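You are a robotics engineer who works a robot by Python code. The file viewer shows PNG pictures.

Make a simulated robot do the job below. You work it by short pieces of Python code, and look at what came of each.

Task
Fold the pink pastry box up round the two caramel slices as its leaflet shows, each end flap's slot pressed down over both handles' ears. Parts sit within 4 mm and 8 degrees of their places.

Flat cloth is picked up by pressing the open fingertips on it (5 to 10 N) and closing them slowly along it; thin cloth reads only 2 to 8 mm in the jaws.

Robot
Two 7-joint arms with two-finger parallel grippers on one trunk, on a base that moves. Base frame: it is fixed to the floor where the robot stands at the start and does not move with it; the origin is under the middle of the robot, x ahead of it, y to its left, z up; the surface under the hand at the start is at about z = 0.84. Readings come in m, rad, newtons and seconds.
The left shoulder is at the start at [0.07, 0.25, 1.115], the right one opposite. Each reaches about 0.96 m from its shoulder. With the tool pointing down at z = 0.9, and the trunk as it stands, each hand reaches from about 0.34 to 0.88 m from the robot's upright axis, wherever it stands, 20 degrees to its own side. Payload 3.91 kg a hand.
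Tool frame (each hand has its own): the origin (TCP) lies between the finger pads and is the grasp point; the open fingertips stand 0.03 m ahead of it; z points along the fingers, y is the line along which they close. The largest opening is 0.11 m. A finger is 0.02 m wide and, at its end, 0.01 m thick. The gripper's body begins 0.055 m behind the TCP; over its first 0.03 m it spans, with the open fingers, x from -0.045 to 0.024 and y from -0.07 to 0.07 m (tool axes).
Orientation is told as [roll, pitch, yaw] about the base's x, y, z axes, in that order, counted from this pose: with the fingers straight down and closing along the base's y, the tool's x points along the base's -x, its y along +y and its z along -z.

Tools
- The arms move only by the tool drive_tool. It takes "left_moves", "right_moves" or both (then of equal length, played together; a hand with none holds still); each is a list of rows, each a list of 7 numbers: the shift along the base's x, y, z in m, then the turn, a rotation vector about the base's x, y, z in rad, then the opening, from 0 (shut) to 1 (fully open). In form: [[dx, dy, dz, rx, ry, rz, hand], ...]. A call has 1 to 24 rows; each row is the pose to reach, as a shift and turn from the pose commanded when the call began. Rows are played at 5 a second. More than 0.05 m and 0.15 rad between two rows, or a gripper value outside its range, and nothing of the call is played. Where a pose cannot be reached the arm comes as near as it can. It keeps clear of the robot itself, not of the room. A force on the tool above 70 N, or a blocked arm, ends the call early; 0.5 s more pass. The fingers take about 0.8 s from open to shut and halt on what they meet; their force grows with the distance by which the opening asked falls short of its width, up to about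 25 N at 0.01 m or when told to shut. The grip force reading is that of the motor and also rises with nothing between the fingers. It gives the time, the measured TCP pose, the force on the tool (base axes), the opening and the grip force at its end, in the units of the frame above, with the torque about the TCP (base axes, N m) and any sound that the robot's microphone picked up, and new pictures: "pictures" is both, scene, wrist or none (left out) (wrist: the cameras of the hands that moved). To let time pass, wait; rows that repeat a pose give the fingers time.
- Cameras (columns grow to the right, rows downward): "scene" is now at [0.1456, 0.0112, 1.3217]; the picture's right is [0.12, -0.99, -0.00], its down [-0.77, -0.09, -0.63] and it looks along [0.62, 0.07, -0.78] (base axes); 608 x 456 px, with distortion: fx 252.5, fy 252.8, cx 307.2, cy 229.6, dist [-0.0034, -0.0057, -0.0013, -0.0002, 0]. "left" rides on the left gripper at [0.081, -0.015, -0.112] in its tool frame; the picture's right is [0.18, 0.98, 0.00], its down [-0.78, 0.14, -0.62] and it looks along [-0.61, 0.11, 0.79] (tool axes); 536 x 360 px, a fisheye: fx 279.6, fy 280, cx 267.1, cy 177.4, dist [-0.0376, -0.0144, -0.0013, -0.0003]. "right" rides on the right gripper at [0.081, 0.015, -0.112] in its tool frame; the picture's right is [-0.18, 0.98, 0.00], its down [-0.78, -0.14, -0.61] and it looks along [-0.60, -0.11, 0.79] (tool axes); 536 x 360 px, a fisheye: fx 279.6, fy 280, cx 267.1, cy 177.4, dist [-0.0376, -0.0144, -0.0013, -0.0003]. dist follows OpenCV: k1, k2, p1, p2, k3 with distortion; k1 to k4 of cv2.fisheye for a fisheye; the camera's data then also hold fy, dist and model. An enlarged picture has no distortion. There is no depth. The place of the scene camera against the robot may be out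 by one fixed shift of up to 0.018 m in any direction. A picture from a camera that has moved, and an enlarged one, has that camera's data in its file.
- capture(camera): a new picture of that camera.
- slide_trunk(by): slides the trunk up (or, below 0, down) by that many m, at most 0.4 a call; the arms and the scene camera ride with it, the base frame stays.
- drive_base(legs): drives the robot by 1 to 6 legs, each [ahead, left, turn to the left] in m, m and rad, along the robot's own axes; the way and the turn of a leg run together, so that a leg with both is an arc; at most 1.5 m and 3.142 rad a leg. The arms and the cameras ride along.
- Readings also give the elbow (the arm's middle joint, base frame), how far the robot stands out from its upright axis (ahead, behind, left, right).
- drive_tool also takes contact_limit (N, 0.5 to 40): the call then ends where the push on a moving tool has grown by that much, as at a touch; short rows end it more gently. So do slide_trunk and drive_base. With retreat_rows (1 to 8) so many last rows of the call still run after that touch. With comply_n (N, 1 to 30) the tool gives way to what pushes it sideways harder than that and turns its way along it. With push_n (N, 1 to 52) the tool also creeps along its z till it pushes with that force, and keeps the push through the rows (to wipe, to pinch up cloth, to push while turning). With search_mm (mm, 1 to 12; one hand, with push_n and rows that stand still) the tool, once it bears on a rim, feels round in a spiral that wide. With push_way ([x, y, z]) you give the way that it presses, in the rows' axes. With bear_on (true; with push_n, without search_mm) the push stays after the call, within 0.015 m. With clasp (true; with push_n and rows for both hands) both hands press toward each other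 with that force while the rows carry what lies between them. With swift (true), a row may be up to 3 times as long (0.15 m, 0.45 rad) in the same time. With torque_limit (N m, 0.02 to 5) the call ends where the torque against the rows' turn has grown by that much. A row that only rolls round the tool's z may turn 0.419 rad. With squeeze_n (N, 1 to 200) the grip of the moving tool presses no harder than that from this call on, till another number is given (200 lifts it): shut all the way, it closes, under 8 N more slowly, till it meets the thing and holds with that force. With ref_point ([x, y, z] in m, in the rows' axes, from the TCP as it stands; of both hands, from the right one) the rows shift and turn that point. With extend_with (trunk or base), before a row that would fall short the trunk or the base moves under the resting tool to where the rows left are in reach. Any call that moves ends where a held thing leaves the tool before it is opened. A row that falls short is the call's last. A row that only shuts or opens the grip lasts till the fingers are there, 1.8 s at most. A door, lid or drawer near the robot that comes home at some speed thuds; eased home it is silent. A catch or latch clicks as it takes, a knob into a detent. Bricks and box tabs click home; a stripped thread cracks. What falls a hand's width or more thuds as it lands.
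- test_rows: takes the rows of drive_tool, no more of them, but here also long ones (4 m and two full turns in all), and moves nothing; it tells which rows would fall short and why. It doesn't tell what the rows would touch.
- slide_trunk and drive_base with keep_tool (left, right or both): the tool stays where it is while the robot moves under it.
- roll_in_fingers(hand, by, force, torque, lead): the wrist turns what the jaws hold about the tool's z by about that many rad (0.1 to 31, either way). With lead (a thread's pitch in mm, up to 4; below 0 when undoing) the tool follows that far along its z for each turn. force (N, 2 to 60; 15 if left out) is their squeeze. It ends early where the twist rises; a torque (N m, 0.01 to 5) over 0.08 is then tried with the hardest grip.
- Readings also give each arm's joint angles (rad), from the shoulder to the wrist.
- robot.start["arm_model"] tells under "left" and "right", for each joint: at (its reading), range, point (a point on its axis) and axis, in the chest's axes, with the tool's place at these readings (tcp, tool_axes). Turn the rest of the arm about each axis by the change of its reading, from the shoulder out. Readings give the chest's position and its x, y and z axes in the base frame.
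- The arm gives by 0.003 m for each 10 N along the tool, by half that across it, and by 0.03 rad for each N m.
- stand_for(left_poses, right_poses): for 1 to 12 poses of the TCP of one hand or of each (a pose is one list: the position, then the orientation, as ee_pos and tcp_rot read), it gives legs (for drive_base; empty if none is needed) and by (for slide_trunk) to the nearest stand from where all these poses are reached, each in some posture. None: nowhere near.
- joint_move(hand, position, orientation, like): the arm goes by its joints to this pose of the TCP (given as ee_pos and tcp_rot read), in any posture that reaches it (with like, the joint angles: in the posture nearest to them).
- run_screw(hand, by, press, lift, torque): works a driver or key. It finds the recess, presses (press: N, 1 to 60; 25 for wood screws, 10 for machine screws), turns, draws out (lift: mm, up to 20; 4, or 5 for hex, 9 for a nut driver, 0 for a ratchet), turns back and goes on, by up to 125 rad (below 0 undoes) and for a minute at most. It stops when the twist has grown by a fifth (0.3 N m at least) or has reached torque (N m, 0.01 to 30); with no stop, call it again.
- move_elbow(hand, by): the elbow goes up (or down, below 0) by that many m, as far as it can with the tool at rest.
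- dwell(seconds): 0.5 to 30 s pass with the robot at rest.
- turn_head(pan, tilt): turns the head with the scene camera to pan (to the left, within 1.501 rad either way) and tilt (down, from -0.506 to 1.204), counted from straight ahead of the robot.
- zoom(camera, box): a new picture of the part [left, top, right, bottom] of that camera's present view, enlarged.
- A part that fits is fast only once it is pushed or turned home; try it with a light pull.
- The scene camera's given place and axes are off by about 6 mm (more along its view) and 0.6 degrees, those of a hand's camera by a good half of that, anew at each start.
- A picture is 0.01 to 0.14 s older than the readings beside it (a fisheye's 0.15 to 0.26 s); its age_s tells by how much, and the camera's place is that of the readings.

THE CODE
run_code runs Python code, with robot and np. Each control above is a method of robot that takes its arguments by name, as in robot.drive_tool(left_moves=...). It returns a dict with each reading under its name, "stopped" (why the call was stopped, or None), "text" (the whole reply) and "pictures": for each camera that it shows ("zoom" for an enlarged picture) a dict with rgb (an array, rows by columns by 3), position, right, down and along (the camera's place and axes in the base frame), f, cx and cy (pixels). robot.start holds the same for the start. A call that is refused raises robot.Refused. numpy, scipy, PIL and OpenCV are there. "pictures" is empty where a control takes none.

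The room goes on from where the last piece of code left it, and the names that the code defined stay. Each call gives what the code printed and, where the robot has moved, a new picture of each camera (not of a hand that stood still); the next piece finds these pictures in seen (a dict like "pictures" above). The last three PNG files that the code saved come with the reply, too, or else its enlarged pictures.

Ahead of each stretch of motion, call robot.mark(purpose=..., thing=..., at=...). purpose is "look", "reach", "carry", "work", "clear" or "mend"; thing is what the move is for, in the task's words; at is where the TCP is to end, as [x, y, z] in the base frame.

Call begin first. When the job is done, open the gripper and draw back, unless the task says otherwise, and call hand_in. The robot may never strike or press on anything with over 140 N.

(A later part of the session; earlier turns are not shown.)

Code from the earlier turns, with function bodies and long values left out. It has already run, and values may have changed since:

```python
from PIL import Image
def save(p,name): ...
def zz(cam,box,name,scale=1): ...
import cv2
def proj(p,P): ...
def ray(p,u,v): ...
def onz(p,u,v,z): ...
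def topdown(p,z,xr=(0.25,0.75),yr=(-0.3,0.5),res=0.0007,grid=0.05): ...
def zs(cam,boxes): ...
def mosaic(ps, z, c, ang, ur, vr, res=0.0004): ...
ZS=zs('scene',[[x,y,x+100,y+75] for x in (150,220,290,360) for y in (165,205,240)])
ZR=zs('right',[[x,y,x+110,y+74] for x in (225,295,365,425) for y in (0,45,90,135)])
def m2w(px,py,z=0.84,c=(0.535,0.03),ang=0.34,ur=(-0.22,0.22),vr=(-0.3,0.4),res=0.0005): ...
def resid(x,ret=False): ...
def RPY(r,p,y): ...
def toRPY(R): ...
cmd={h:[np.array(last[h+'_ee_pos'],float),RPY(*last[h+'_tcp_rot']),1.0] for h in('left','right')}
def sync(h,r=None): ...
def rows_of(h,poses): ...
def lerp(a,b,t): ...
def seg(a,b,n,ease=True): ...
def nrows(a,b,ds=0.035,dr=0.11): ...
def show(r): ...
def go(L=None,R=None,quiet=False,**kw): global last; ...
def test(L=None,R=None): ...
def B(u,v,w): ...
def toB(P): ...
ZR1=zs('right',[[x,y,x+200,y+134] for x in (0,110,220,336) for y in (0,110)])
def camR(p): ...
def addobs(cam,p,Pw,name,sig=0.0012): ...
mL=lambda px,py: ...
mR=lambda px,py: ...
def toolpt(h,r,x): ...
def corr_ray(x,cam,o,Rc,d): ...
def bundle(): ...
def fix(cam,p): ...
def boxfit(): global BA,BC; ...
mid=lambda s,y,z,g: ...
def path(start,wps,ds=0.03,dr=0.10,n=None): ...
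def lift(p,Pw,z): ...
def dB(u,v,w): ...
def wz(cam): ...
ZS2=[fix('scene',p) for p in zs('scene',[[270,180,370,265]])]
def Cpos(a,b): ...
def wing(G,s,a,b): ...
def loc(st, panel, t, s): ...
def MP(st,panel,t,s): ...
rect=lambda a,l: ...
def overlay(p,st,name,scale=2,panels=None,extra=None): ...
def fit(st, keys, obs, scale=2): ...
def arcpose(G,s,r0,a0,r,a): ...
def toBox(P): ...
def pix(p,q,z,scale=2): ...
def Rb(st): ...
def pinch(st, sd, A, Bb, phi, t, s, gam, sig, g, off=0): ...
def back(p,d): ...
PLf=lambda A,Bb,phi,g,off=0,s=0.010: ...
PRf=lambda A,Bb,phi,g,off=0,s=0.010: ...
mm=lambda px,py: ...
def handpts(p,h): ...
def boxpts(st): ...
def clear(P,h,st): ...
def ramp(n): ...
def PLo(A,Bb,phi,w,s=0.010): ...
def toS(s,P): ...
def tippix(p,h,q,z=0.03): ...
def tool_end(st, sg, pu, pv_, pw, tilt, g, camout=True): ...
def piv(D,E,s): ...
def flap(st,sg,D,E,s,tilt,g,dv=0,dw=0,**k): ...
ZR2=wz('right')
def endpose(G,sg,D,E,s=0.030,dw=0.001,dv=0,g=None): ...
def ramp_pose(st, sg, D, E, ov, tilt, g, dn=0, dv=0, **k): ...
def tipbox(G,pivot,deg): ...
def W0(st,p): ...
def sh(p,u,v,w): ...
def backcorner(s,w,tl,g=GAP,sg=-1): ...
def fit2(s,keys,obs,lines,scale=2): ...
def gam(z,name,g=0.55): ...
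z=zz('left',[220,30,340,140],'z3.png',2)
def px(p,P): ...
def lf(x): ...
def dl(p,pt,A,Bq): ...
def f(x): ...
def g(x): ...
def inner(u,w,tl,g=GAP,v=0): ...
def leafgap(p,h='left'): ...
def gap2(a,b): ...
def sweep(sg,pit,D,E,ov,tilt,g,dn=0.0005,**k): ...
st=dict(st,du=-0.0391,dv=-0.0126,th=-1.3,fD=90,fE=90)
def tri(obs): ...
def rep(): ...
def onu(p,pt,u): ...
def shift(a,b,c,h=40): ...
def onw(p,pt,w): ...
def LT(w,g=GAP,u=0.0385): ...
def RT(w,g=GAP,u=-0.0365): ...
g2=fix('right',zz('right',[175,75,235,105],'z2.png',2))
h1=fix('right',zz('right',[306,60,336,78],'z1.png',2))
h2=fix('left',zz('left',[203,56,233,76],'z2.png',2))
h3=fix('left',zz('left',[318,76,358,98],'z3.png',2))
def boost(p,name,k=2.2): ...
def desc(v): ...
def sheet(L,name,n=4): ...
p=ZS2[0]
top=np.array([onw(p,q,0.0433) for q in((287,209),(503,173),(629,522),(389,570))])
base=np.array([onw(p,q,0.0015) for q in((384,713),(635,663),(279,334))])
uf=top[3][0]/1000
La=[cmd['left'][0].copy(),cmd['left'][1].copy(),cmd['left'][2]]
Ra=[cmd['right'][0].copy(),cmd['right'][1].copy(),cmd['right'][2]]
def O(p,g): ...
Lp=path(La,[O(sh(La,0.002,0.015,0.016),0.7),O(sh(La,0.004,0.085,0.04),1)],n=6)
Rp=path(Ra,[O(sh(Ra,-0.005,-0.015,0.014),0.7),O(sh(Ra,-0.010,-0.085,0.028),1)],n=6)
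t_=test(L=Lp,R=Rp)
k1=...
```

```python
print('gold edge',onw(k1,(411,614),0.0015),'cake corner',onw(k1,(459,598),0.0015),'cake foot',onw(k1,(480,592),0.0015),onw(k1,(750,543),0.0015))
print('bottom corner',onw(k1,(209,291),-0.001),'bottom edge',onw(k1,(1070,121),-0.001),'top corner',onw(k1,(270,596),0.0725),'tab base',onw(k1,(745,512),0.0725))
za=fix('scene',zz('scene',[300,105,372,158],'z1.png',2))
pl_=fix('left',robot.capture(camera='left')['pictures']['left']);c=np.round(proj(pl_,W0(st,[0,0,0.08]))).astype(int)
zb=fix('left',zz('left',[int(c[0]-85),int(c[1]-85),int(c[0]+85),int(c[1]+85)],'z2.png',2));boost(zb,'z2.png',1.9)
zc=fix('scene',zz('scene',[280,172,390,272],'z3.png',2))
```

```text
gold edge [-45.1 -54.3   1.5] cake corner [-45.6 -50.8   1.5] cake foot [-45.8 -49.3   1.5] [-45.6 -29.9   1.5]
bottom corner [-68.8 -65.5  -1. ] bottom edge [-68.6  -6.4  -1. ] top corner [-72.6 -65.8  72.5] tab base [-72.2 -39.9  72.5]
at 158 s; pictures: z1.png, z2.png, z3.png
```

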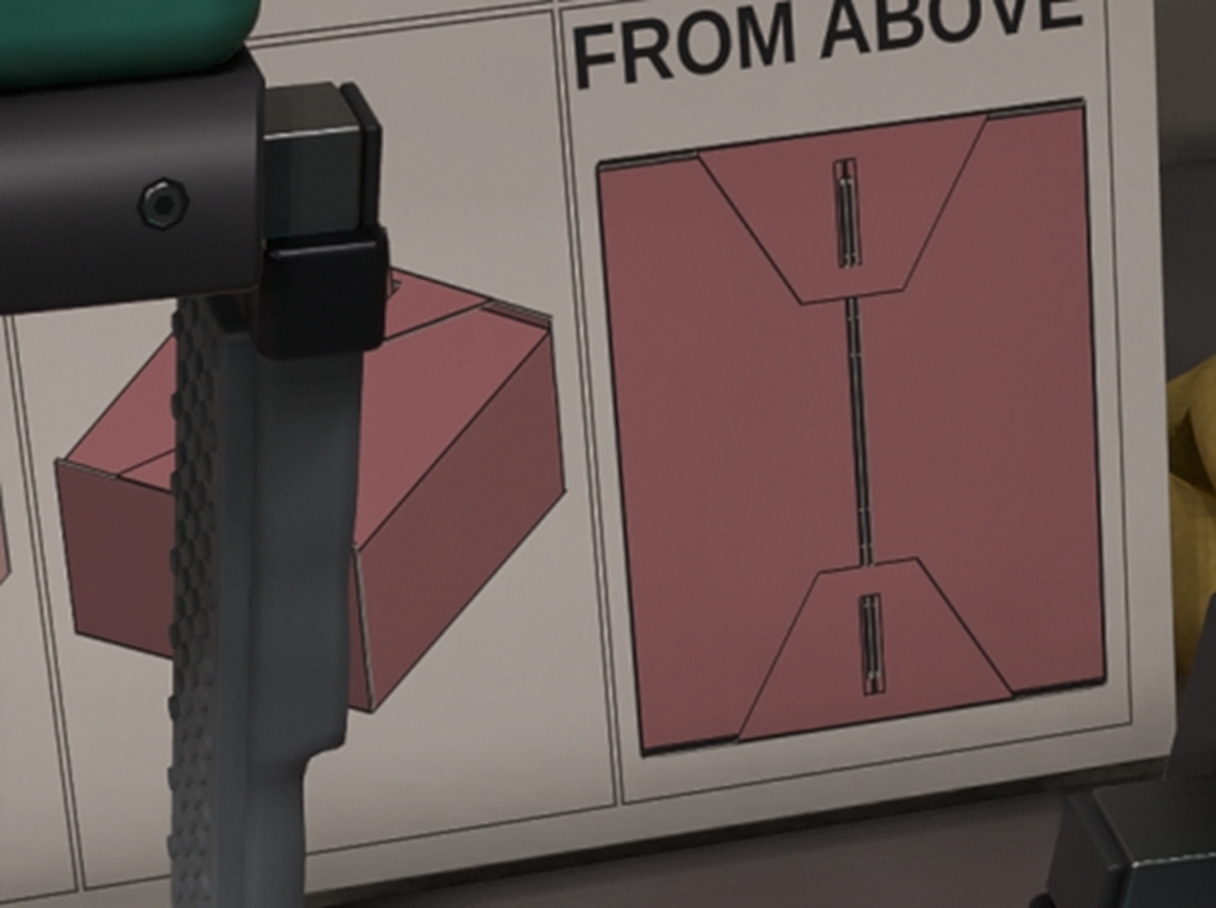

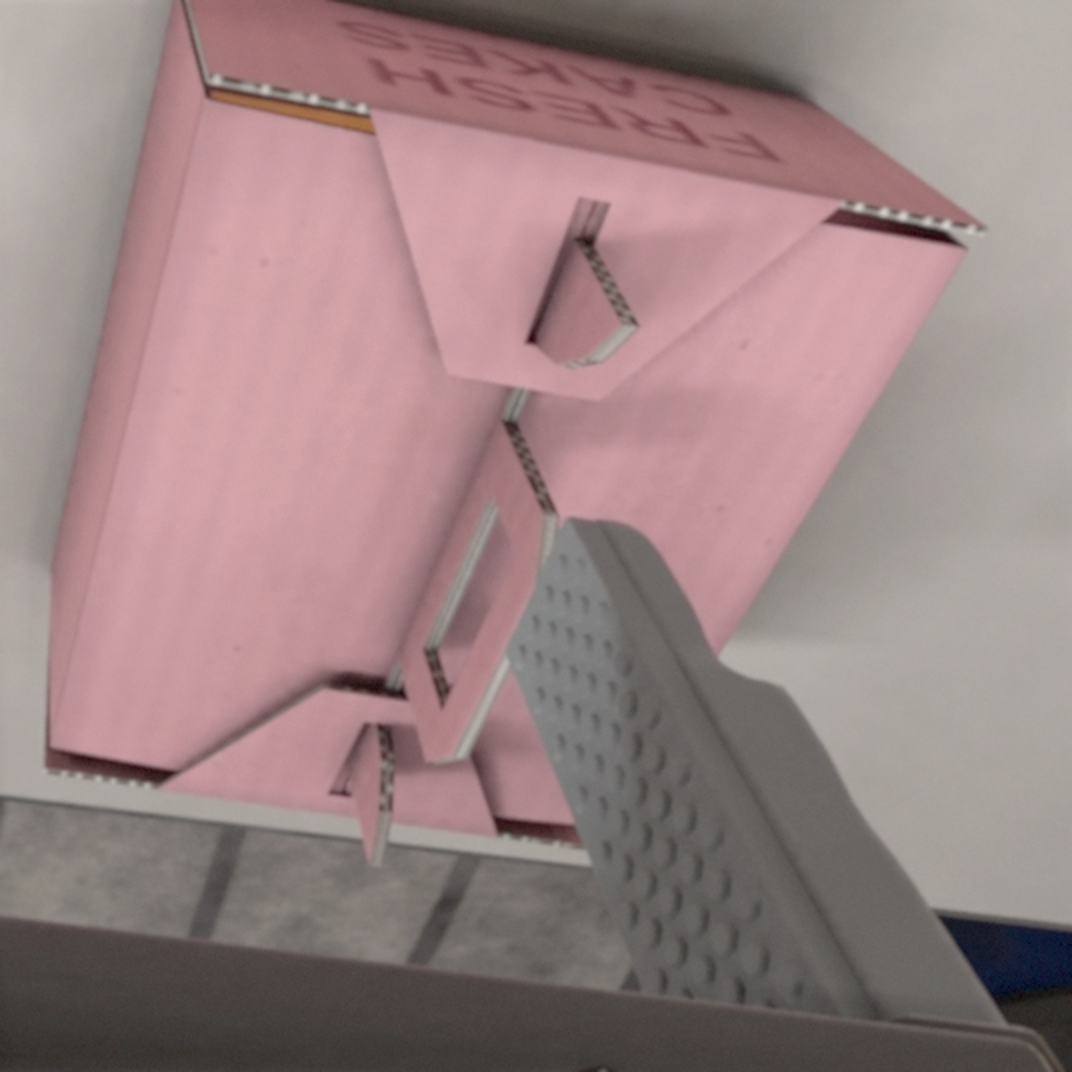

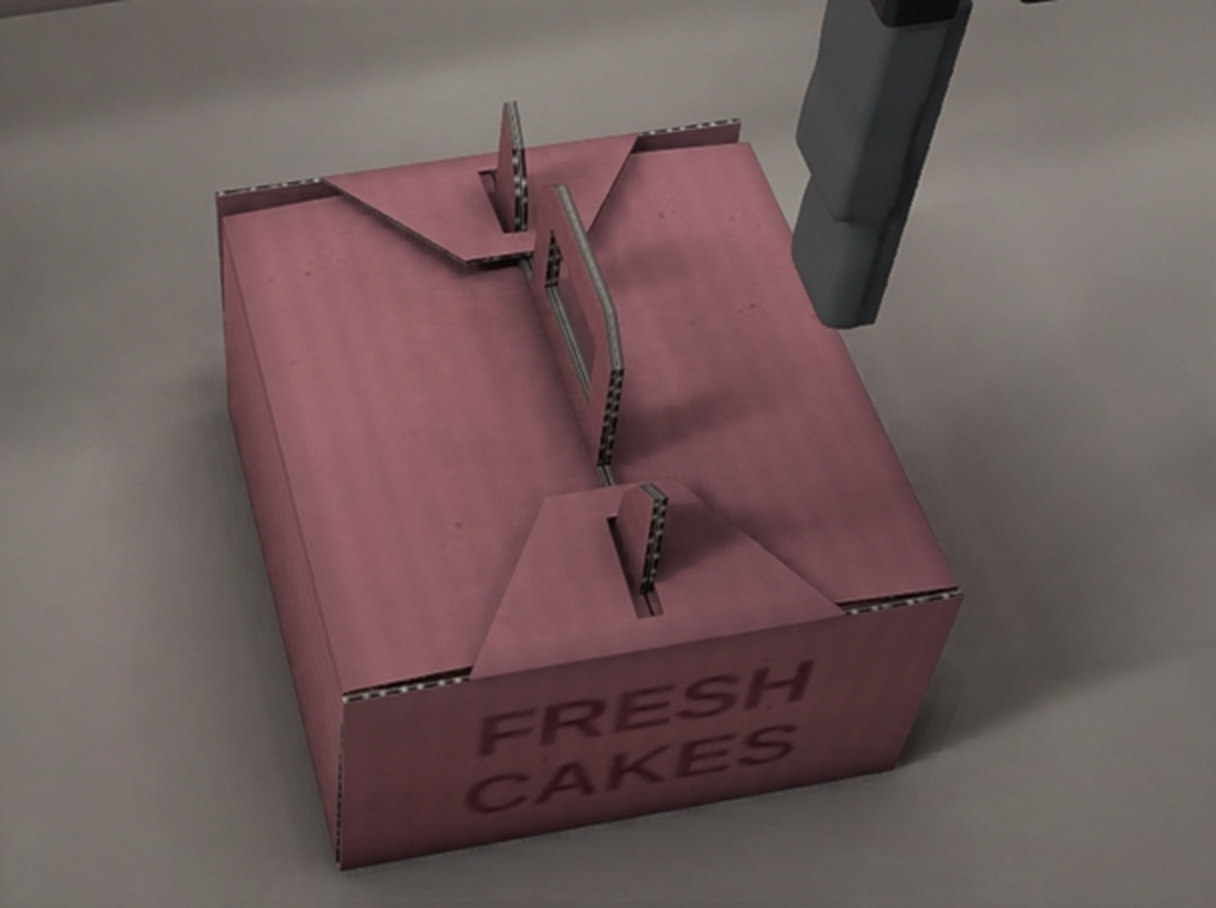

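```python
def rect(p,ur,vr,res,w=0.0,frame=None):
    us_=np.arange(ur[1],ur[0],-res);vs_=np.arange(vr[1],vr[0],-res);V,U=np.meshgrid(vs_,us_)
    if frame is None: o=B(0,0,w);eu_=dB(1,0,0);ev_=dB(0,1,0)
    else: o=W0(frame,[0,0,w]);eu_=W0(frame,[1,0,w])-o;ev_=W0(frame,[0,1,w])-o
    P=o+U.reshape(-1,1)*eu_+V.reshape(-1,1)*ev_;uv=proj(p,P).astype(np.float32)
    im=cv2.remap(p['rgb'],uv[:,0].reshape(U.shape),uv[:,1].reshape(U.shape),cv2.INTER_CUBIC)
    ok=((uv[:,0]>0)&(uv[:,1]>0)&(uv[:,0]<p['rgb'].shape[1]-1)&(uv[:,1]<p['rgb'].shape[0]-1)).reshape(U.shape)
    return im,ok,us_,vs_
s0=dict(st,du=0,dv=0,th=0)
res=[]
for nm,L_,cam in(('ZS',ZS,'scene'),('ZR',ZR,'right'),('ZR1',ZR1,'right')):
    for i,p in enumerate(L_):
        im,ok,_,_=rect(fix(cam,p),(-0.09,0.09),(-0.09,0.09),0.001,frame=s0);res.append((round(float(ok.mean()),2),nm,i,round(float(p['f']))))
print(sorted(res)[::-1][:14])
```

```text
[(1.0, 'ZR1', 7, 365), (0.75, 'ZR', 6, 1144), (0.74, 'ZS', 7, 1530), (0.7, 'ZR', 5, 1062), (0.68, 'ZR', 10, 825), (0.66, 'ZS', 6, 1531), (0.64, 'ZR', 9, 728), (0.55, 'ZR1', 5, 662), (0.48, 'ZR', 13, 282), (0.46, 'ZS', 4, 1530), (0.45, 'ZR', 11, 887), (0.4, 'ZS', 3, 1531), (0.4, 'ZR', 7, 1192), (0.25, 'ZR', 8, 594)]
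at 158 s; pictures: none, as the robot has not moved
```

```python
def comp(L_,cam,idx,res=0.00016):
    acc=None
    for i in idx:
        im,ok,us_,vs_=rect(fix(cam,L_[i]),(-0.085,0.085),(-0.085,0.085),res,frame=s0);g=im.astype(float).mean(2);g=g/np.median(g[ok])
        acc=(g*ok,ok*1.) if acc is None else (acc[0]+g*ok,acc[1]+ok)
    return acc[0]/np.maximum(acc[1],1e-6),us_,vs_
from scipy.ndimage import gaussian_filter1d
from scipy.signal import find_peaks
for nm,L_,cam,idx in(('z1.png',ZR,'right',[5,6,9,10]),('z2.png',ZS,'scene',[3,4,6,7])):
    G,us_,vs_=comp(L_,cam,idx);Image.fromarray(np.clip((G-0.7)*500,0,255).astype(np.uint8)).save(nm)
    pr_=G[(np.abs(us_)<0.04)].mean(0);d_=gaussian_filter1d(pr_,12)-gaussian_filter1d(pr_,1.5);pk,_=find_peaks(d_,height=0.012);print(cam,'v lines',[(round(vs_[k]*1000,1),round(d_[k],3)) for k in pk])
    pr_=G[:,(np.abs(np.abs(vs_)-0.031)<0.018)].mean(1);d_=gaussian_filter1d(pr_,12)-gaussian_filter1d(pr_,1.5);pk,_=find_peaks(d_,height=0.008);print(cam,'u lines',[(round(us_[k]*1000,1),round(d_[k],3)) for k in pk])
    for u0 in(-0.078,0.078):
        pr_=G[np.abs(us_-u0)<0.003].mean(0);gr=np.abs(np.gradient(gaussian_filter1d(pr_,1.5)));pk,_=find_peaks(gr,height=gr.max()*0.3);print(' flap edges',u0,[round(vs_[k]*1000,1) for k in pk])
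```

```text
right v lines [(np.float64(66.0), np.float64(0.032)), (np.float64(56.7), np.float64(0.122)), (np.float64(5.3), np.float64(0.206)), (np.float64(-4.8), np.float64(0.129)), (np.float64(-41.6), np.float64(0.03)), (np.float64(-57.1), np.float64(0.169)), (np.float64(-65.6), np.float64(0.043))]
right u lines [(np.float64(72.4), np.float64(0.017)), (np.float64(53.2), np.float64(0.086)), (np.float64(-10.2), np.float64(0.014)), (np.float64(-52.6), np.float64(0.132)), (np.float64(-72.3), np.float64(0.029))]
 flap edges -0.078 [np.float64(66.0), np.float64(-65.9), np.float64(-67.2)]
 flap edges 0.078 [np.float64(16.8), np.float64(-59.8)]
scene v lines [(np.float64(65.6), np.float64(0.03)), (np.float64(56.4), np.float64(0.115)), (np.float64(5.0), np.float64(0.19)), (np.float64(-4.9), np.float64(0.123)), (np.float64(-43.0), np.float64(0.012)), (np.float64(-57.2), np.float64(0.187)), (np.float64(-65.7), np.float64(0.04))]
scene u lines [(np.float64(72.4), np.float64(0.033)), (np.float64(53.3), np.float64(0.144)), (np.float64(-52.3), np.float64(0.12)), (np.float64(-72.0), np.float64(0.028))]
 flap edges -0.078 [np.float64(67.2), np.float64(66.3), np.float64(65.5), np.float64(-65.9), np.float64(-66.7), np.float64(-67.8)]
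 flap edges 0.078 [np.float64(67.7), np.float64(66.4), np.float64(65.6), np.float64(-65.4), np.float64(-66.2), np.float64(-68.0)]
at 158 s; pictures: z1.png, z2.png
```

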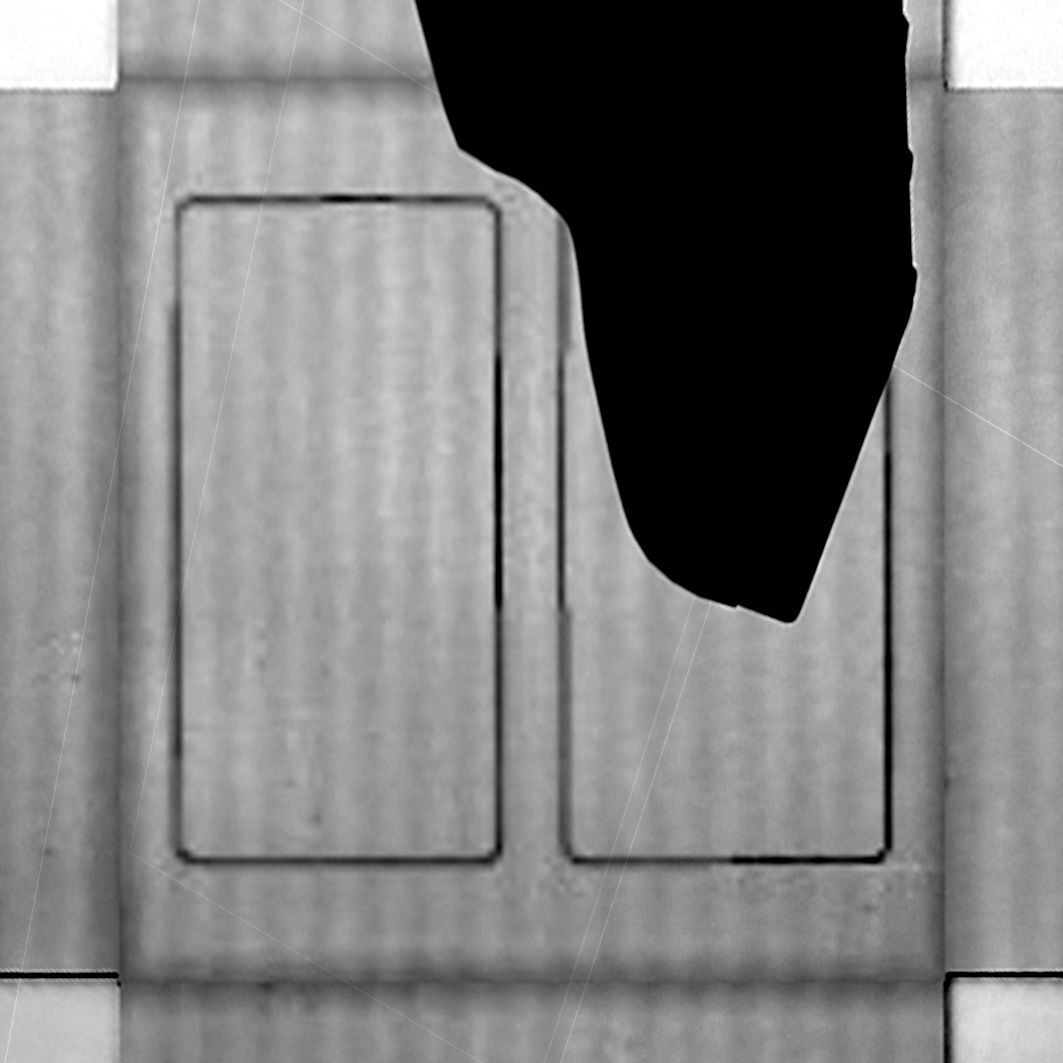

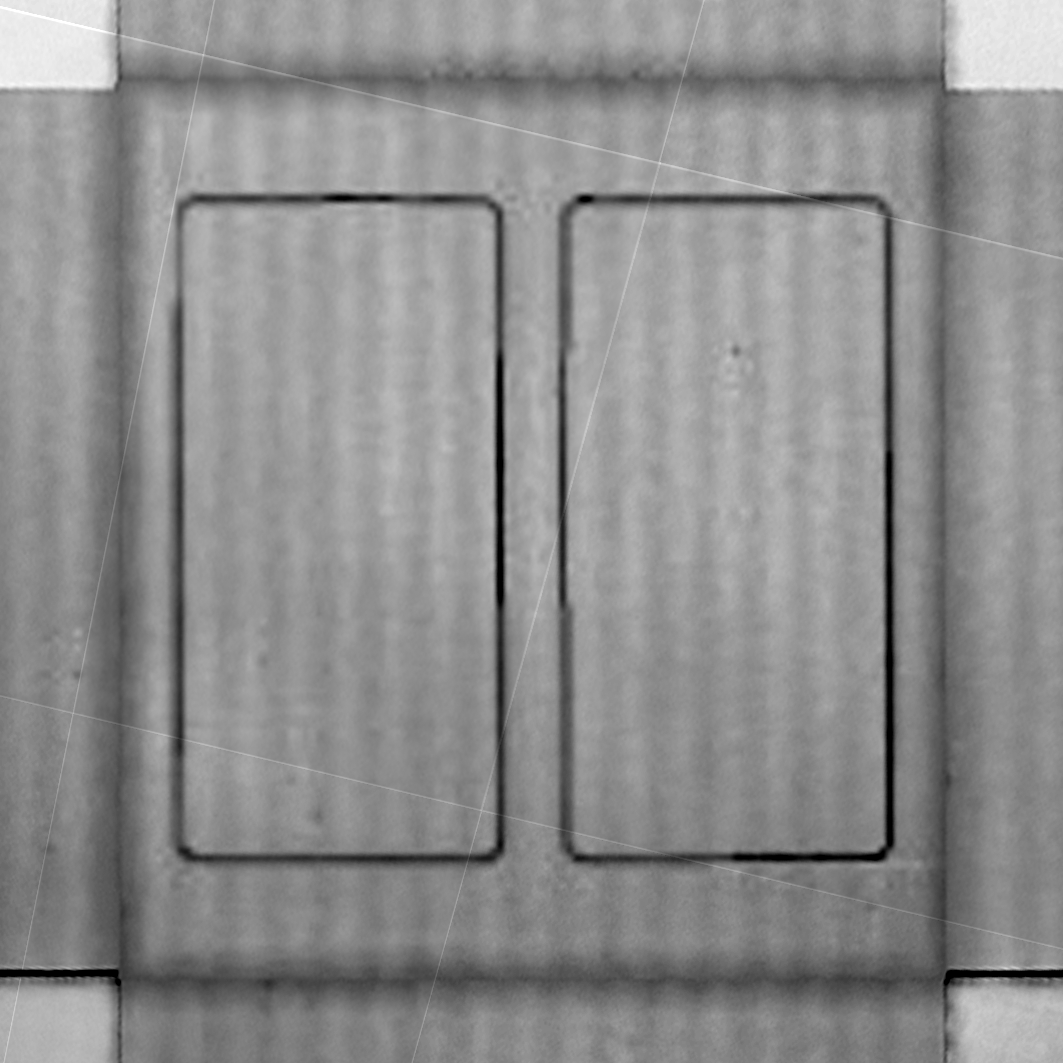

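```python
ks=[fix('right',zz('right',[280,49,324,89],'tmp.png',1)) for _ in range(4)]
kk=dict(ks[0]);kk['rgb']=np.mean([k['rgb'].astype(float) for k in ks],0).astype(np.uint8)
im,ok,us_,vs_=rect(kk,(-0.075,-0.038),(-0.070,-0.010),0.00005,w=0.0018,frame=st)
Image.fromarray((np.clip((im/255.)**0.6*1.5,0,1)*255).astype(np.uint8)).save('z1.png')
def edge(ch,vr,ur,sgn):
    out=[]
    for v0 in np.arange(vr[0],vr[1],0.002):
        m=(vs_>v0)&(vs_<v0+0.002);pr_=gaussian_filter1d(ch[:,m].mean(1),2);gr=sgn*np.gradient(pr_);mm=np.where((us_>ur[0])&(us_<ur[1]))[0];k=mm[gr[mm].argmax()];out.append((v0+0.001,us_[k]))
    out=np.array(out);a=np.polyfit(out[:,0],out[:,1],1);return round(np.degrees(a[0]),2),round(np.polyval(a,-0.04)*1000,2),round(float(np.std(out[:,1]-np.polyval(a,out[:,0]))*1000),3)
f_=im.astype(float)
print('cake foot',edge(f_[...,2],(-0.049,-0.030),(-0.0468,-0.0445),-1))
print('box bottom',edge(f_[...,1],(-0.063,-0.012),(-0.072,-0.067),1))
m=(us_>-0.0462)&(us_<-0.0442);pr_=gaussian_filter1d(f_[m].mean(0)[:,1],2)
mm=(vs_>-0.062)&(vs_<-0.049);print([(round(v*1000,1),round(x,1)) for v,x in zip(vs_[mm][::6].tolist(),pr_[mm][::6].tolist())])
```

```text
cake foot (np.float64(1.92), np.float64(-45.88), 0.015)
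box bottom (np.float64(0.33), np.float64(-69.6), 0.016)
[(-49.0, 36.6), (-49.3, 36.7), (-49.6, 37.0), (-49.9, 37.6), (-50.2, 38.9), (-50.5, 38.7), (-50.8, 37.4), (-51.1, 37.9), (-51.4, 39.6), (-51.7, 40.9), (-52.0, 41.4), (-52.3, 43.7), (-52.6, 48.7), (-52.9, 51.0), (-53.2, 56.4), (-53.5, 61.4), (-53.8, 66.0), (-54.1, 61.3), (-54.4, 22.7), (-54.7, 14.2), (-55.0, 15.5), (-55.3, 16.4), (-55.6, 18.2), (-55.9, 18.3), (-56.2, 17.0), (-56.5, 15.7), (-56.8, 14.4), (-57.1, 17.2), (-57.4, 21.2), (-57.7, 25.0), (-58.0, 27.0), (-58.3, 27.5), (-58.6, 27.8), (-58.9, 28.2), (-59.2, 28.4), (-59.5, 28.4), (-59.8, 29.1), (-60.1, 29.7), (-60.4, 29.5), (-60.7, 29.3), (-61.0, 29.5), (-61.3, 29.9), (-61.6, 29.8), (-61.9, 29.5)]
at 158 s; pictures: tmp.png, z1.png
```

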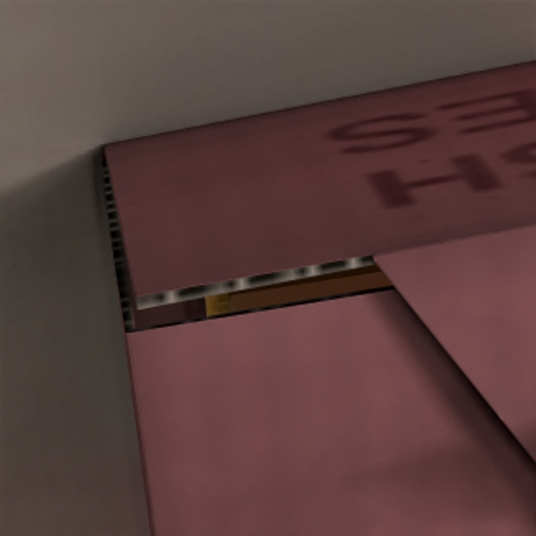

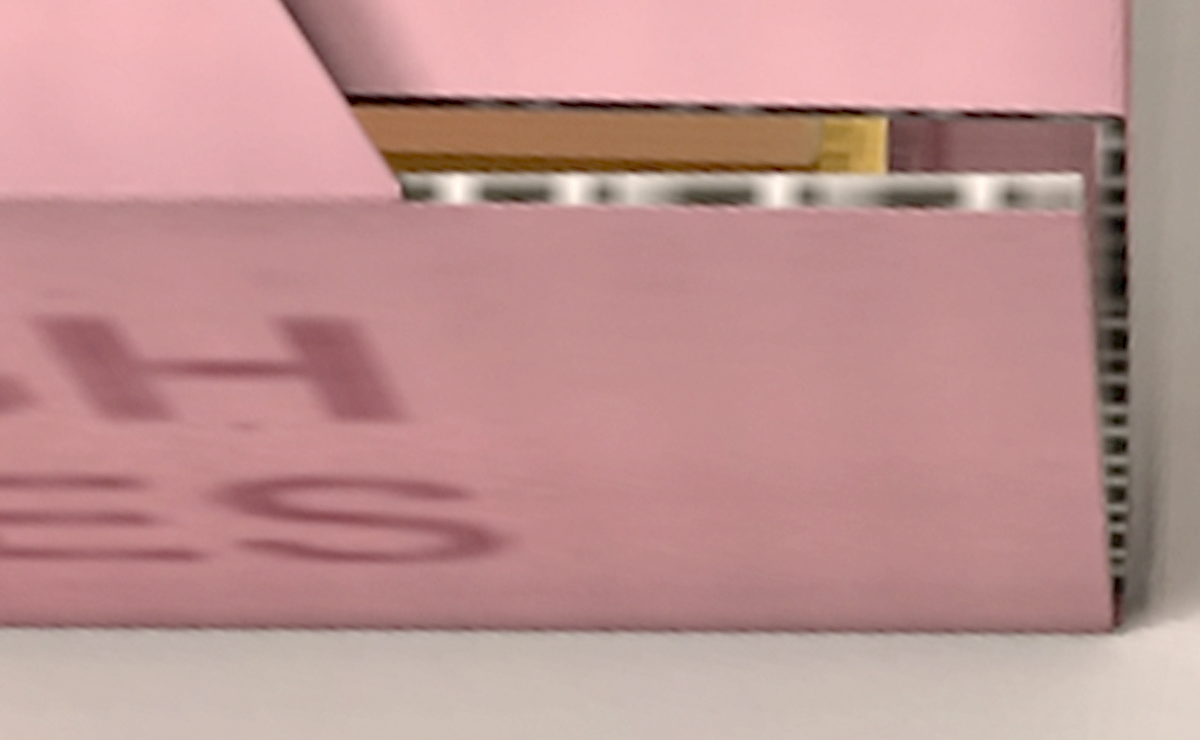

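```python
z_before=fix('scene',zz('scene',[280,172,390,272],'tmp.png',1))
La=[cmd['left'][0].copy(),cmd['left'][1].copy(),1];Ra=[cmd['right'][0].copy(),cmd['right'][1].copy(),1]
Lp=seg(La,sh(La,-0.02,0.08,0.05),5);Rp=seg(Ra,sh(Ra,0.0,-0.07,0.065),5)
print(clear(Lp,'left',st),clear(Rp,'right',st))
t_=test(L=Lp,R=Rp)
if 'every row is in reach' in t_['text']:
    robot.mark(purpose='clear',thing='the pastry box',at=[round(float(x),4) for x in Rp[-1][0]])
    r=go(L=Lp,R=Rp)
    z_after=fix('scene',zz('scene',[280,172,390,272],'z1.png',2))
    for nm,c in(('near tab tip',(548,500)),('near ear',(655,500)),('far tab tip',(470,262)),('far ear',(510,130)),('handle',(615,370)),('corner',(343,697))): print(nm,shift(z_before,z_after,c,60))
    a=robot.capture(camera='scene');Image.fromarray(a['pictures']['scene']['rgb']).resize((1216,912),Image.LANCZOS).save('z2.png')
    Image.fromarray(robot.start['pictures']['scene']['rgb']).resize((1216,912),Image.LANCZOS).save('z3.png')
```

```text
[0.077, 0.094, 0.114, 0.133, 0.147] [0.071, 0.09, 0.112, 0.133, 0.147]
every row is in reach
t 159.5 stopped None
left [0.4704 0.1672 1.0995] [-0.007 -0.049 -2.805] F [0.9, 0.2, 0.2] T [-0.03, 0.02, 0.01] w 0.1086 ff 0.0 q [1.824, 0.754, -1.377, 2.004, 1.948, -1.819, -1.484]
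right [ 0.4872 -0.1662  1.0998] [ 0.006 -0.042  0.334] F [-1.1, 0.1, 0.0] T [0.0, -0.03, -0.02] w 0.1085 ff 0.1 q [1.824, 0.756, -1.374, 1.998, -1.274, 1.794, -2.178]
["left joints allow a turn about the tool's z of: [1.571, -5.061]", "right joints allow a turn about the tool's z of: [5.585, -0.873]"]
near tab tip (0, 0, 0.99)
near ear (0, 0, 0.95)
far tab tip (0, 0, 1.0)
far ear (0, 0, 0.99)
handle (0, 0, 0.98)
corner (2, -2, 0.97)
at 159 s; pictures: scene, right, left, z1.png, z2.png, z3.png
```

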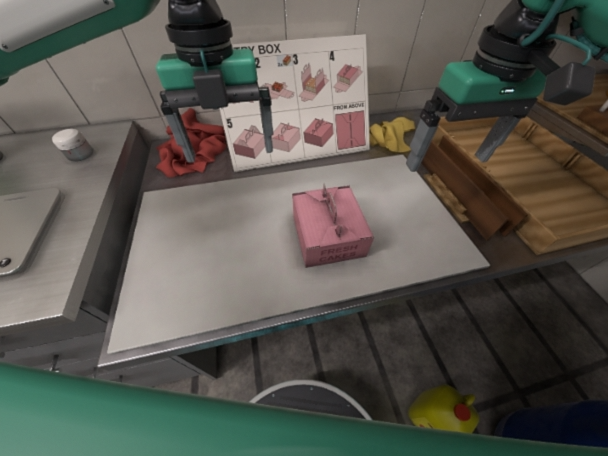

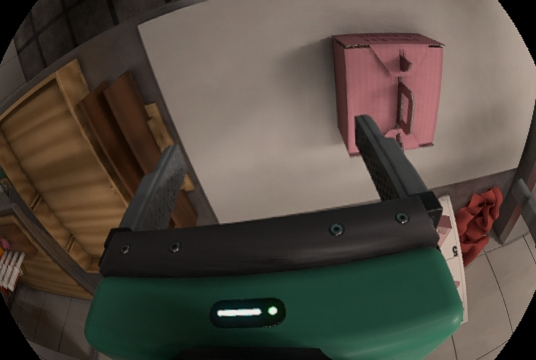

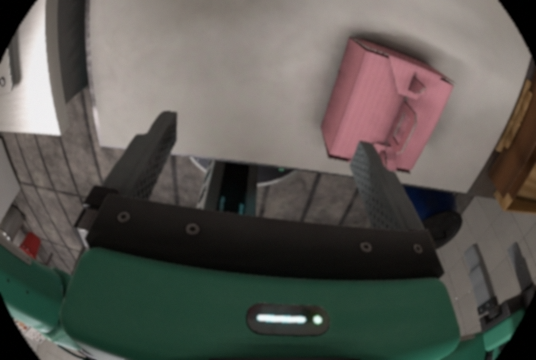

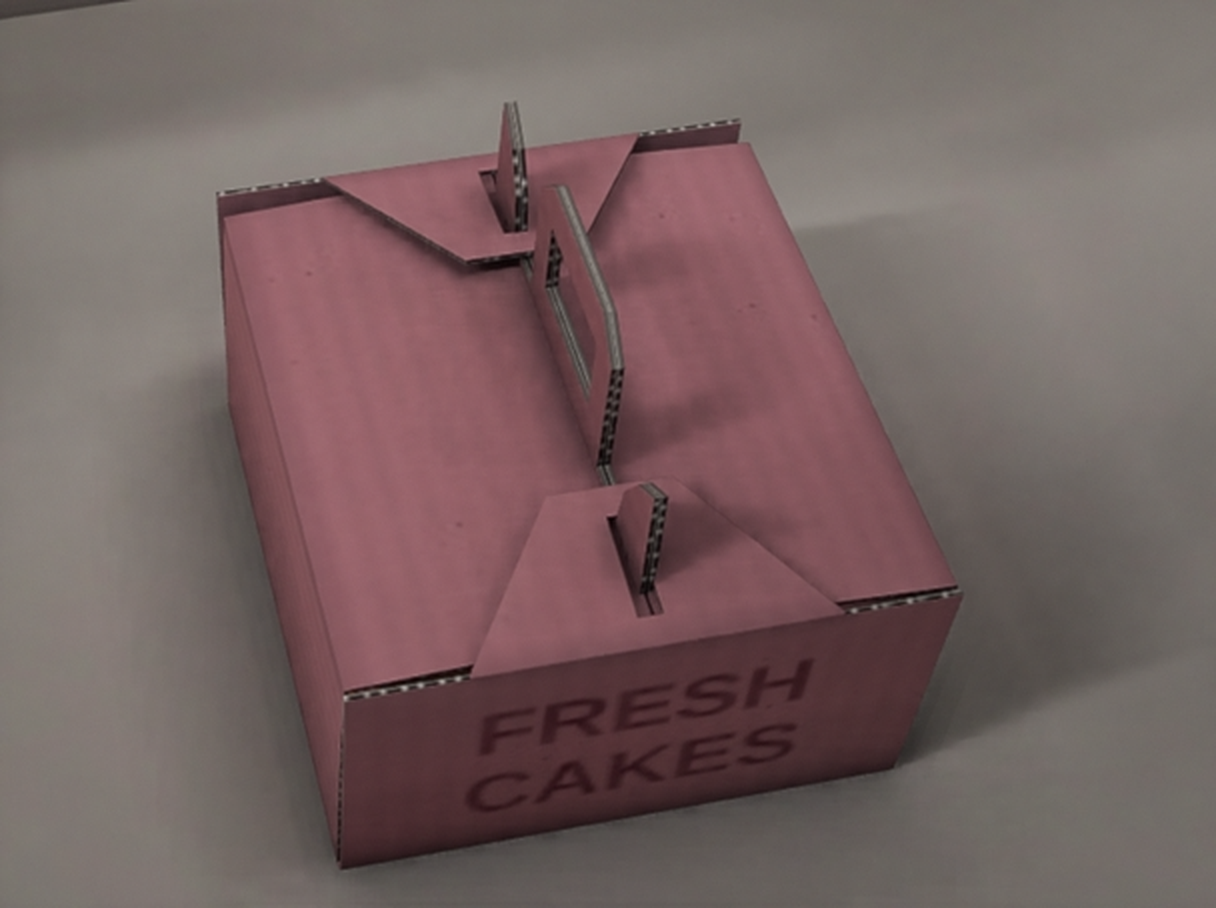

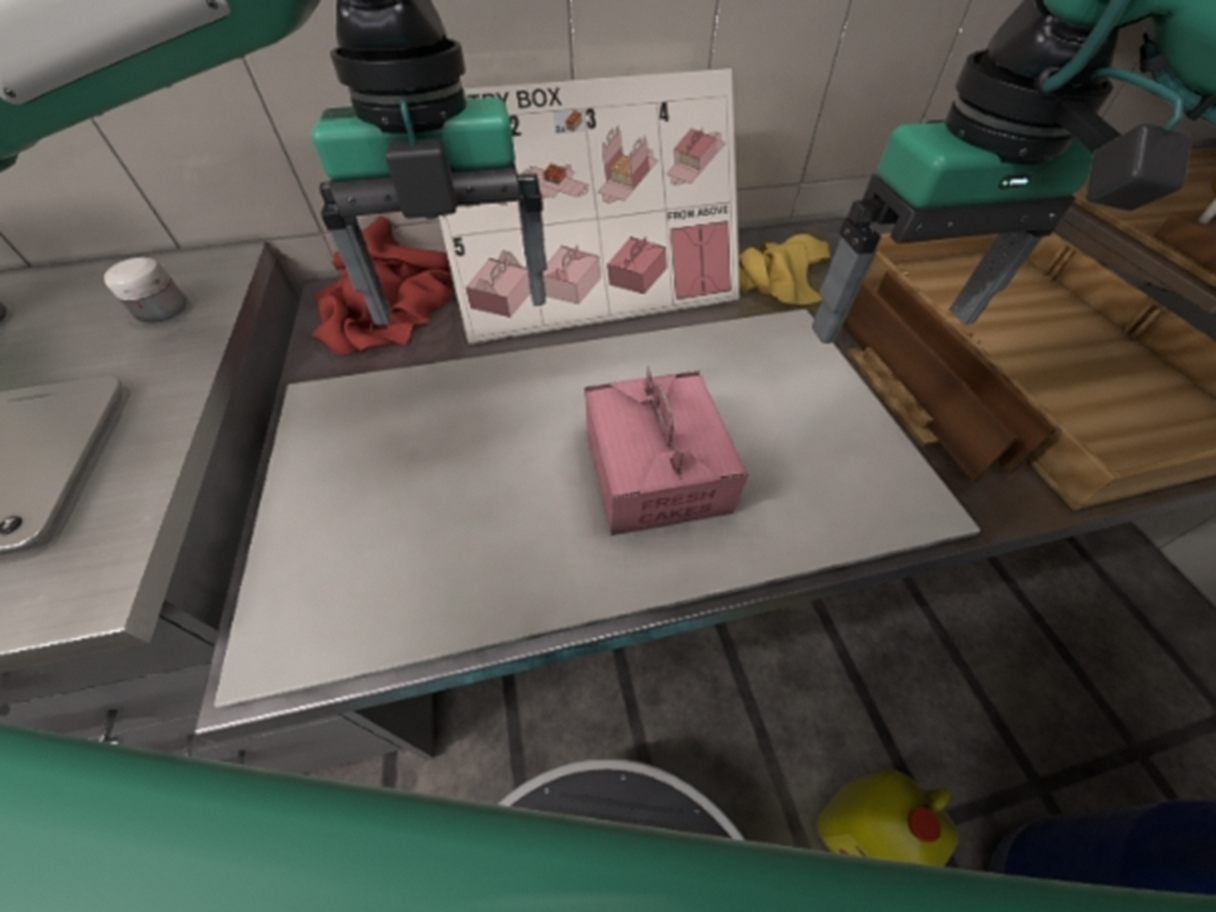

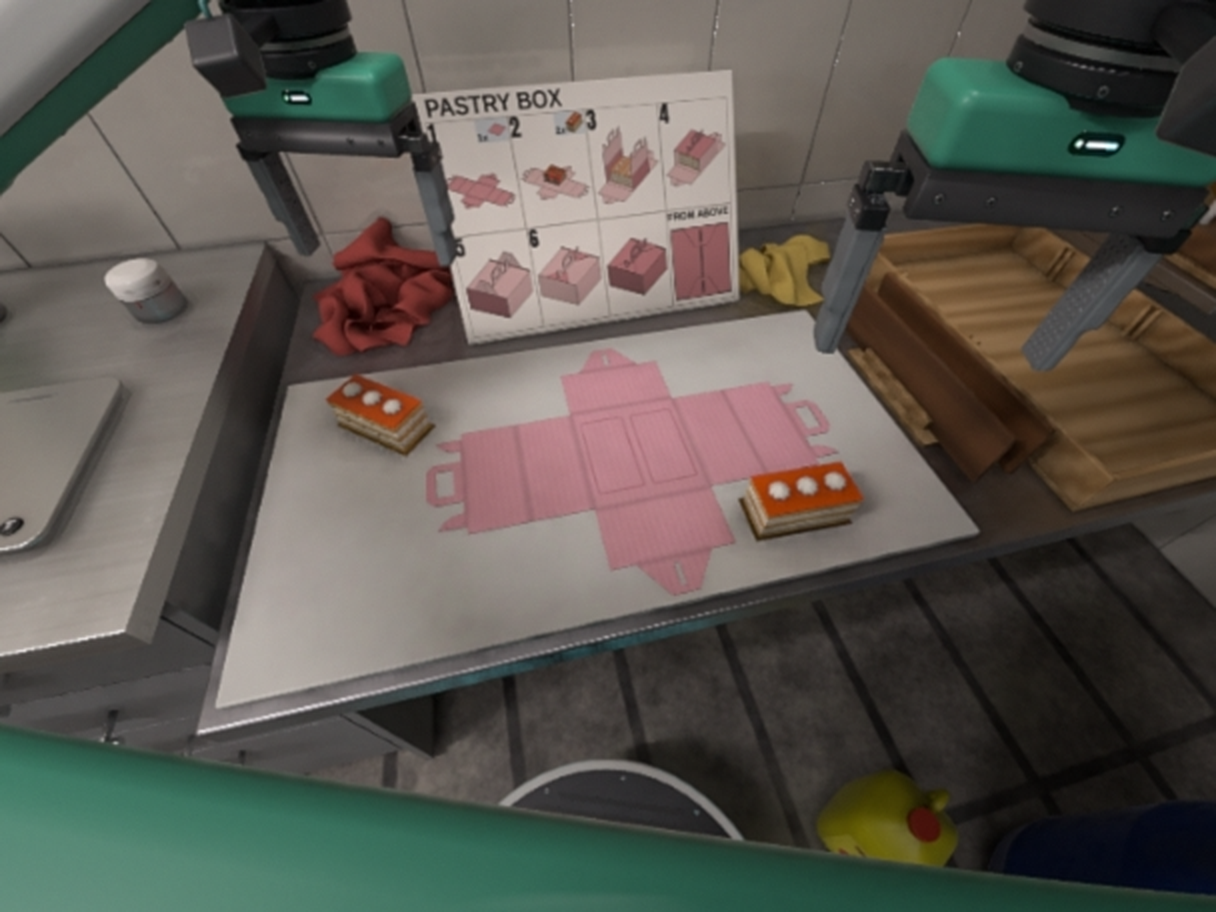

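Request:
hand_in()

```text
Handed in.
```

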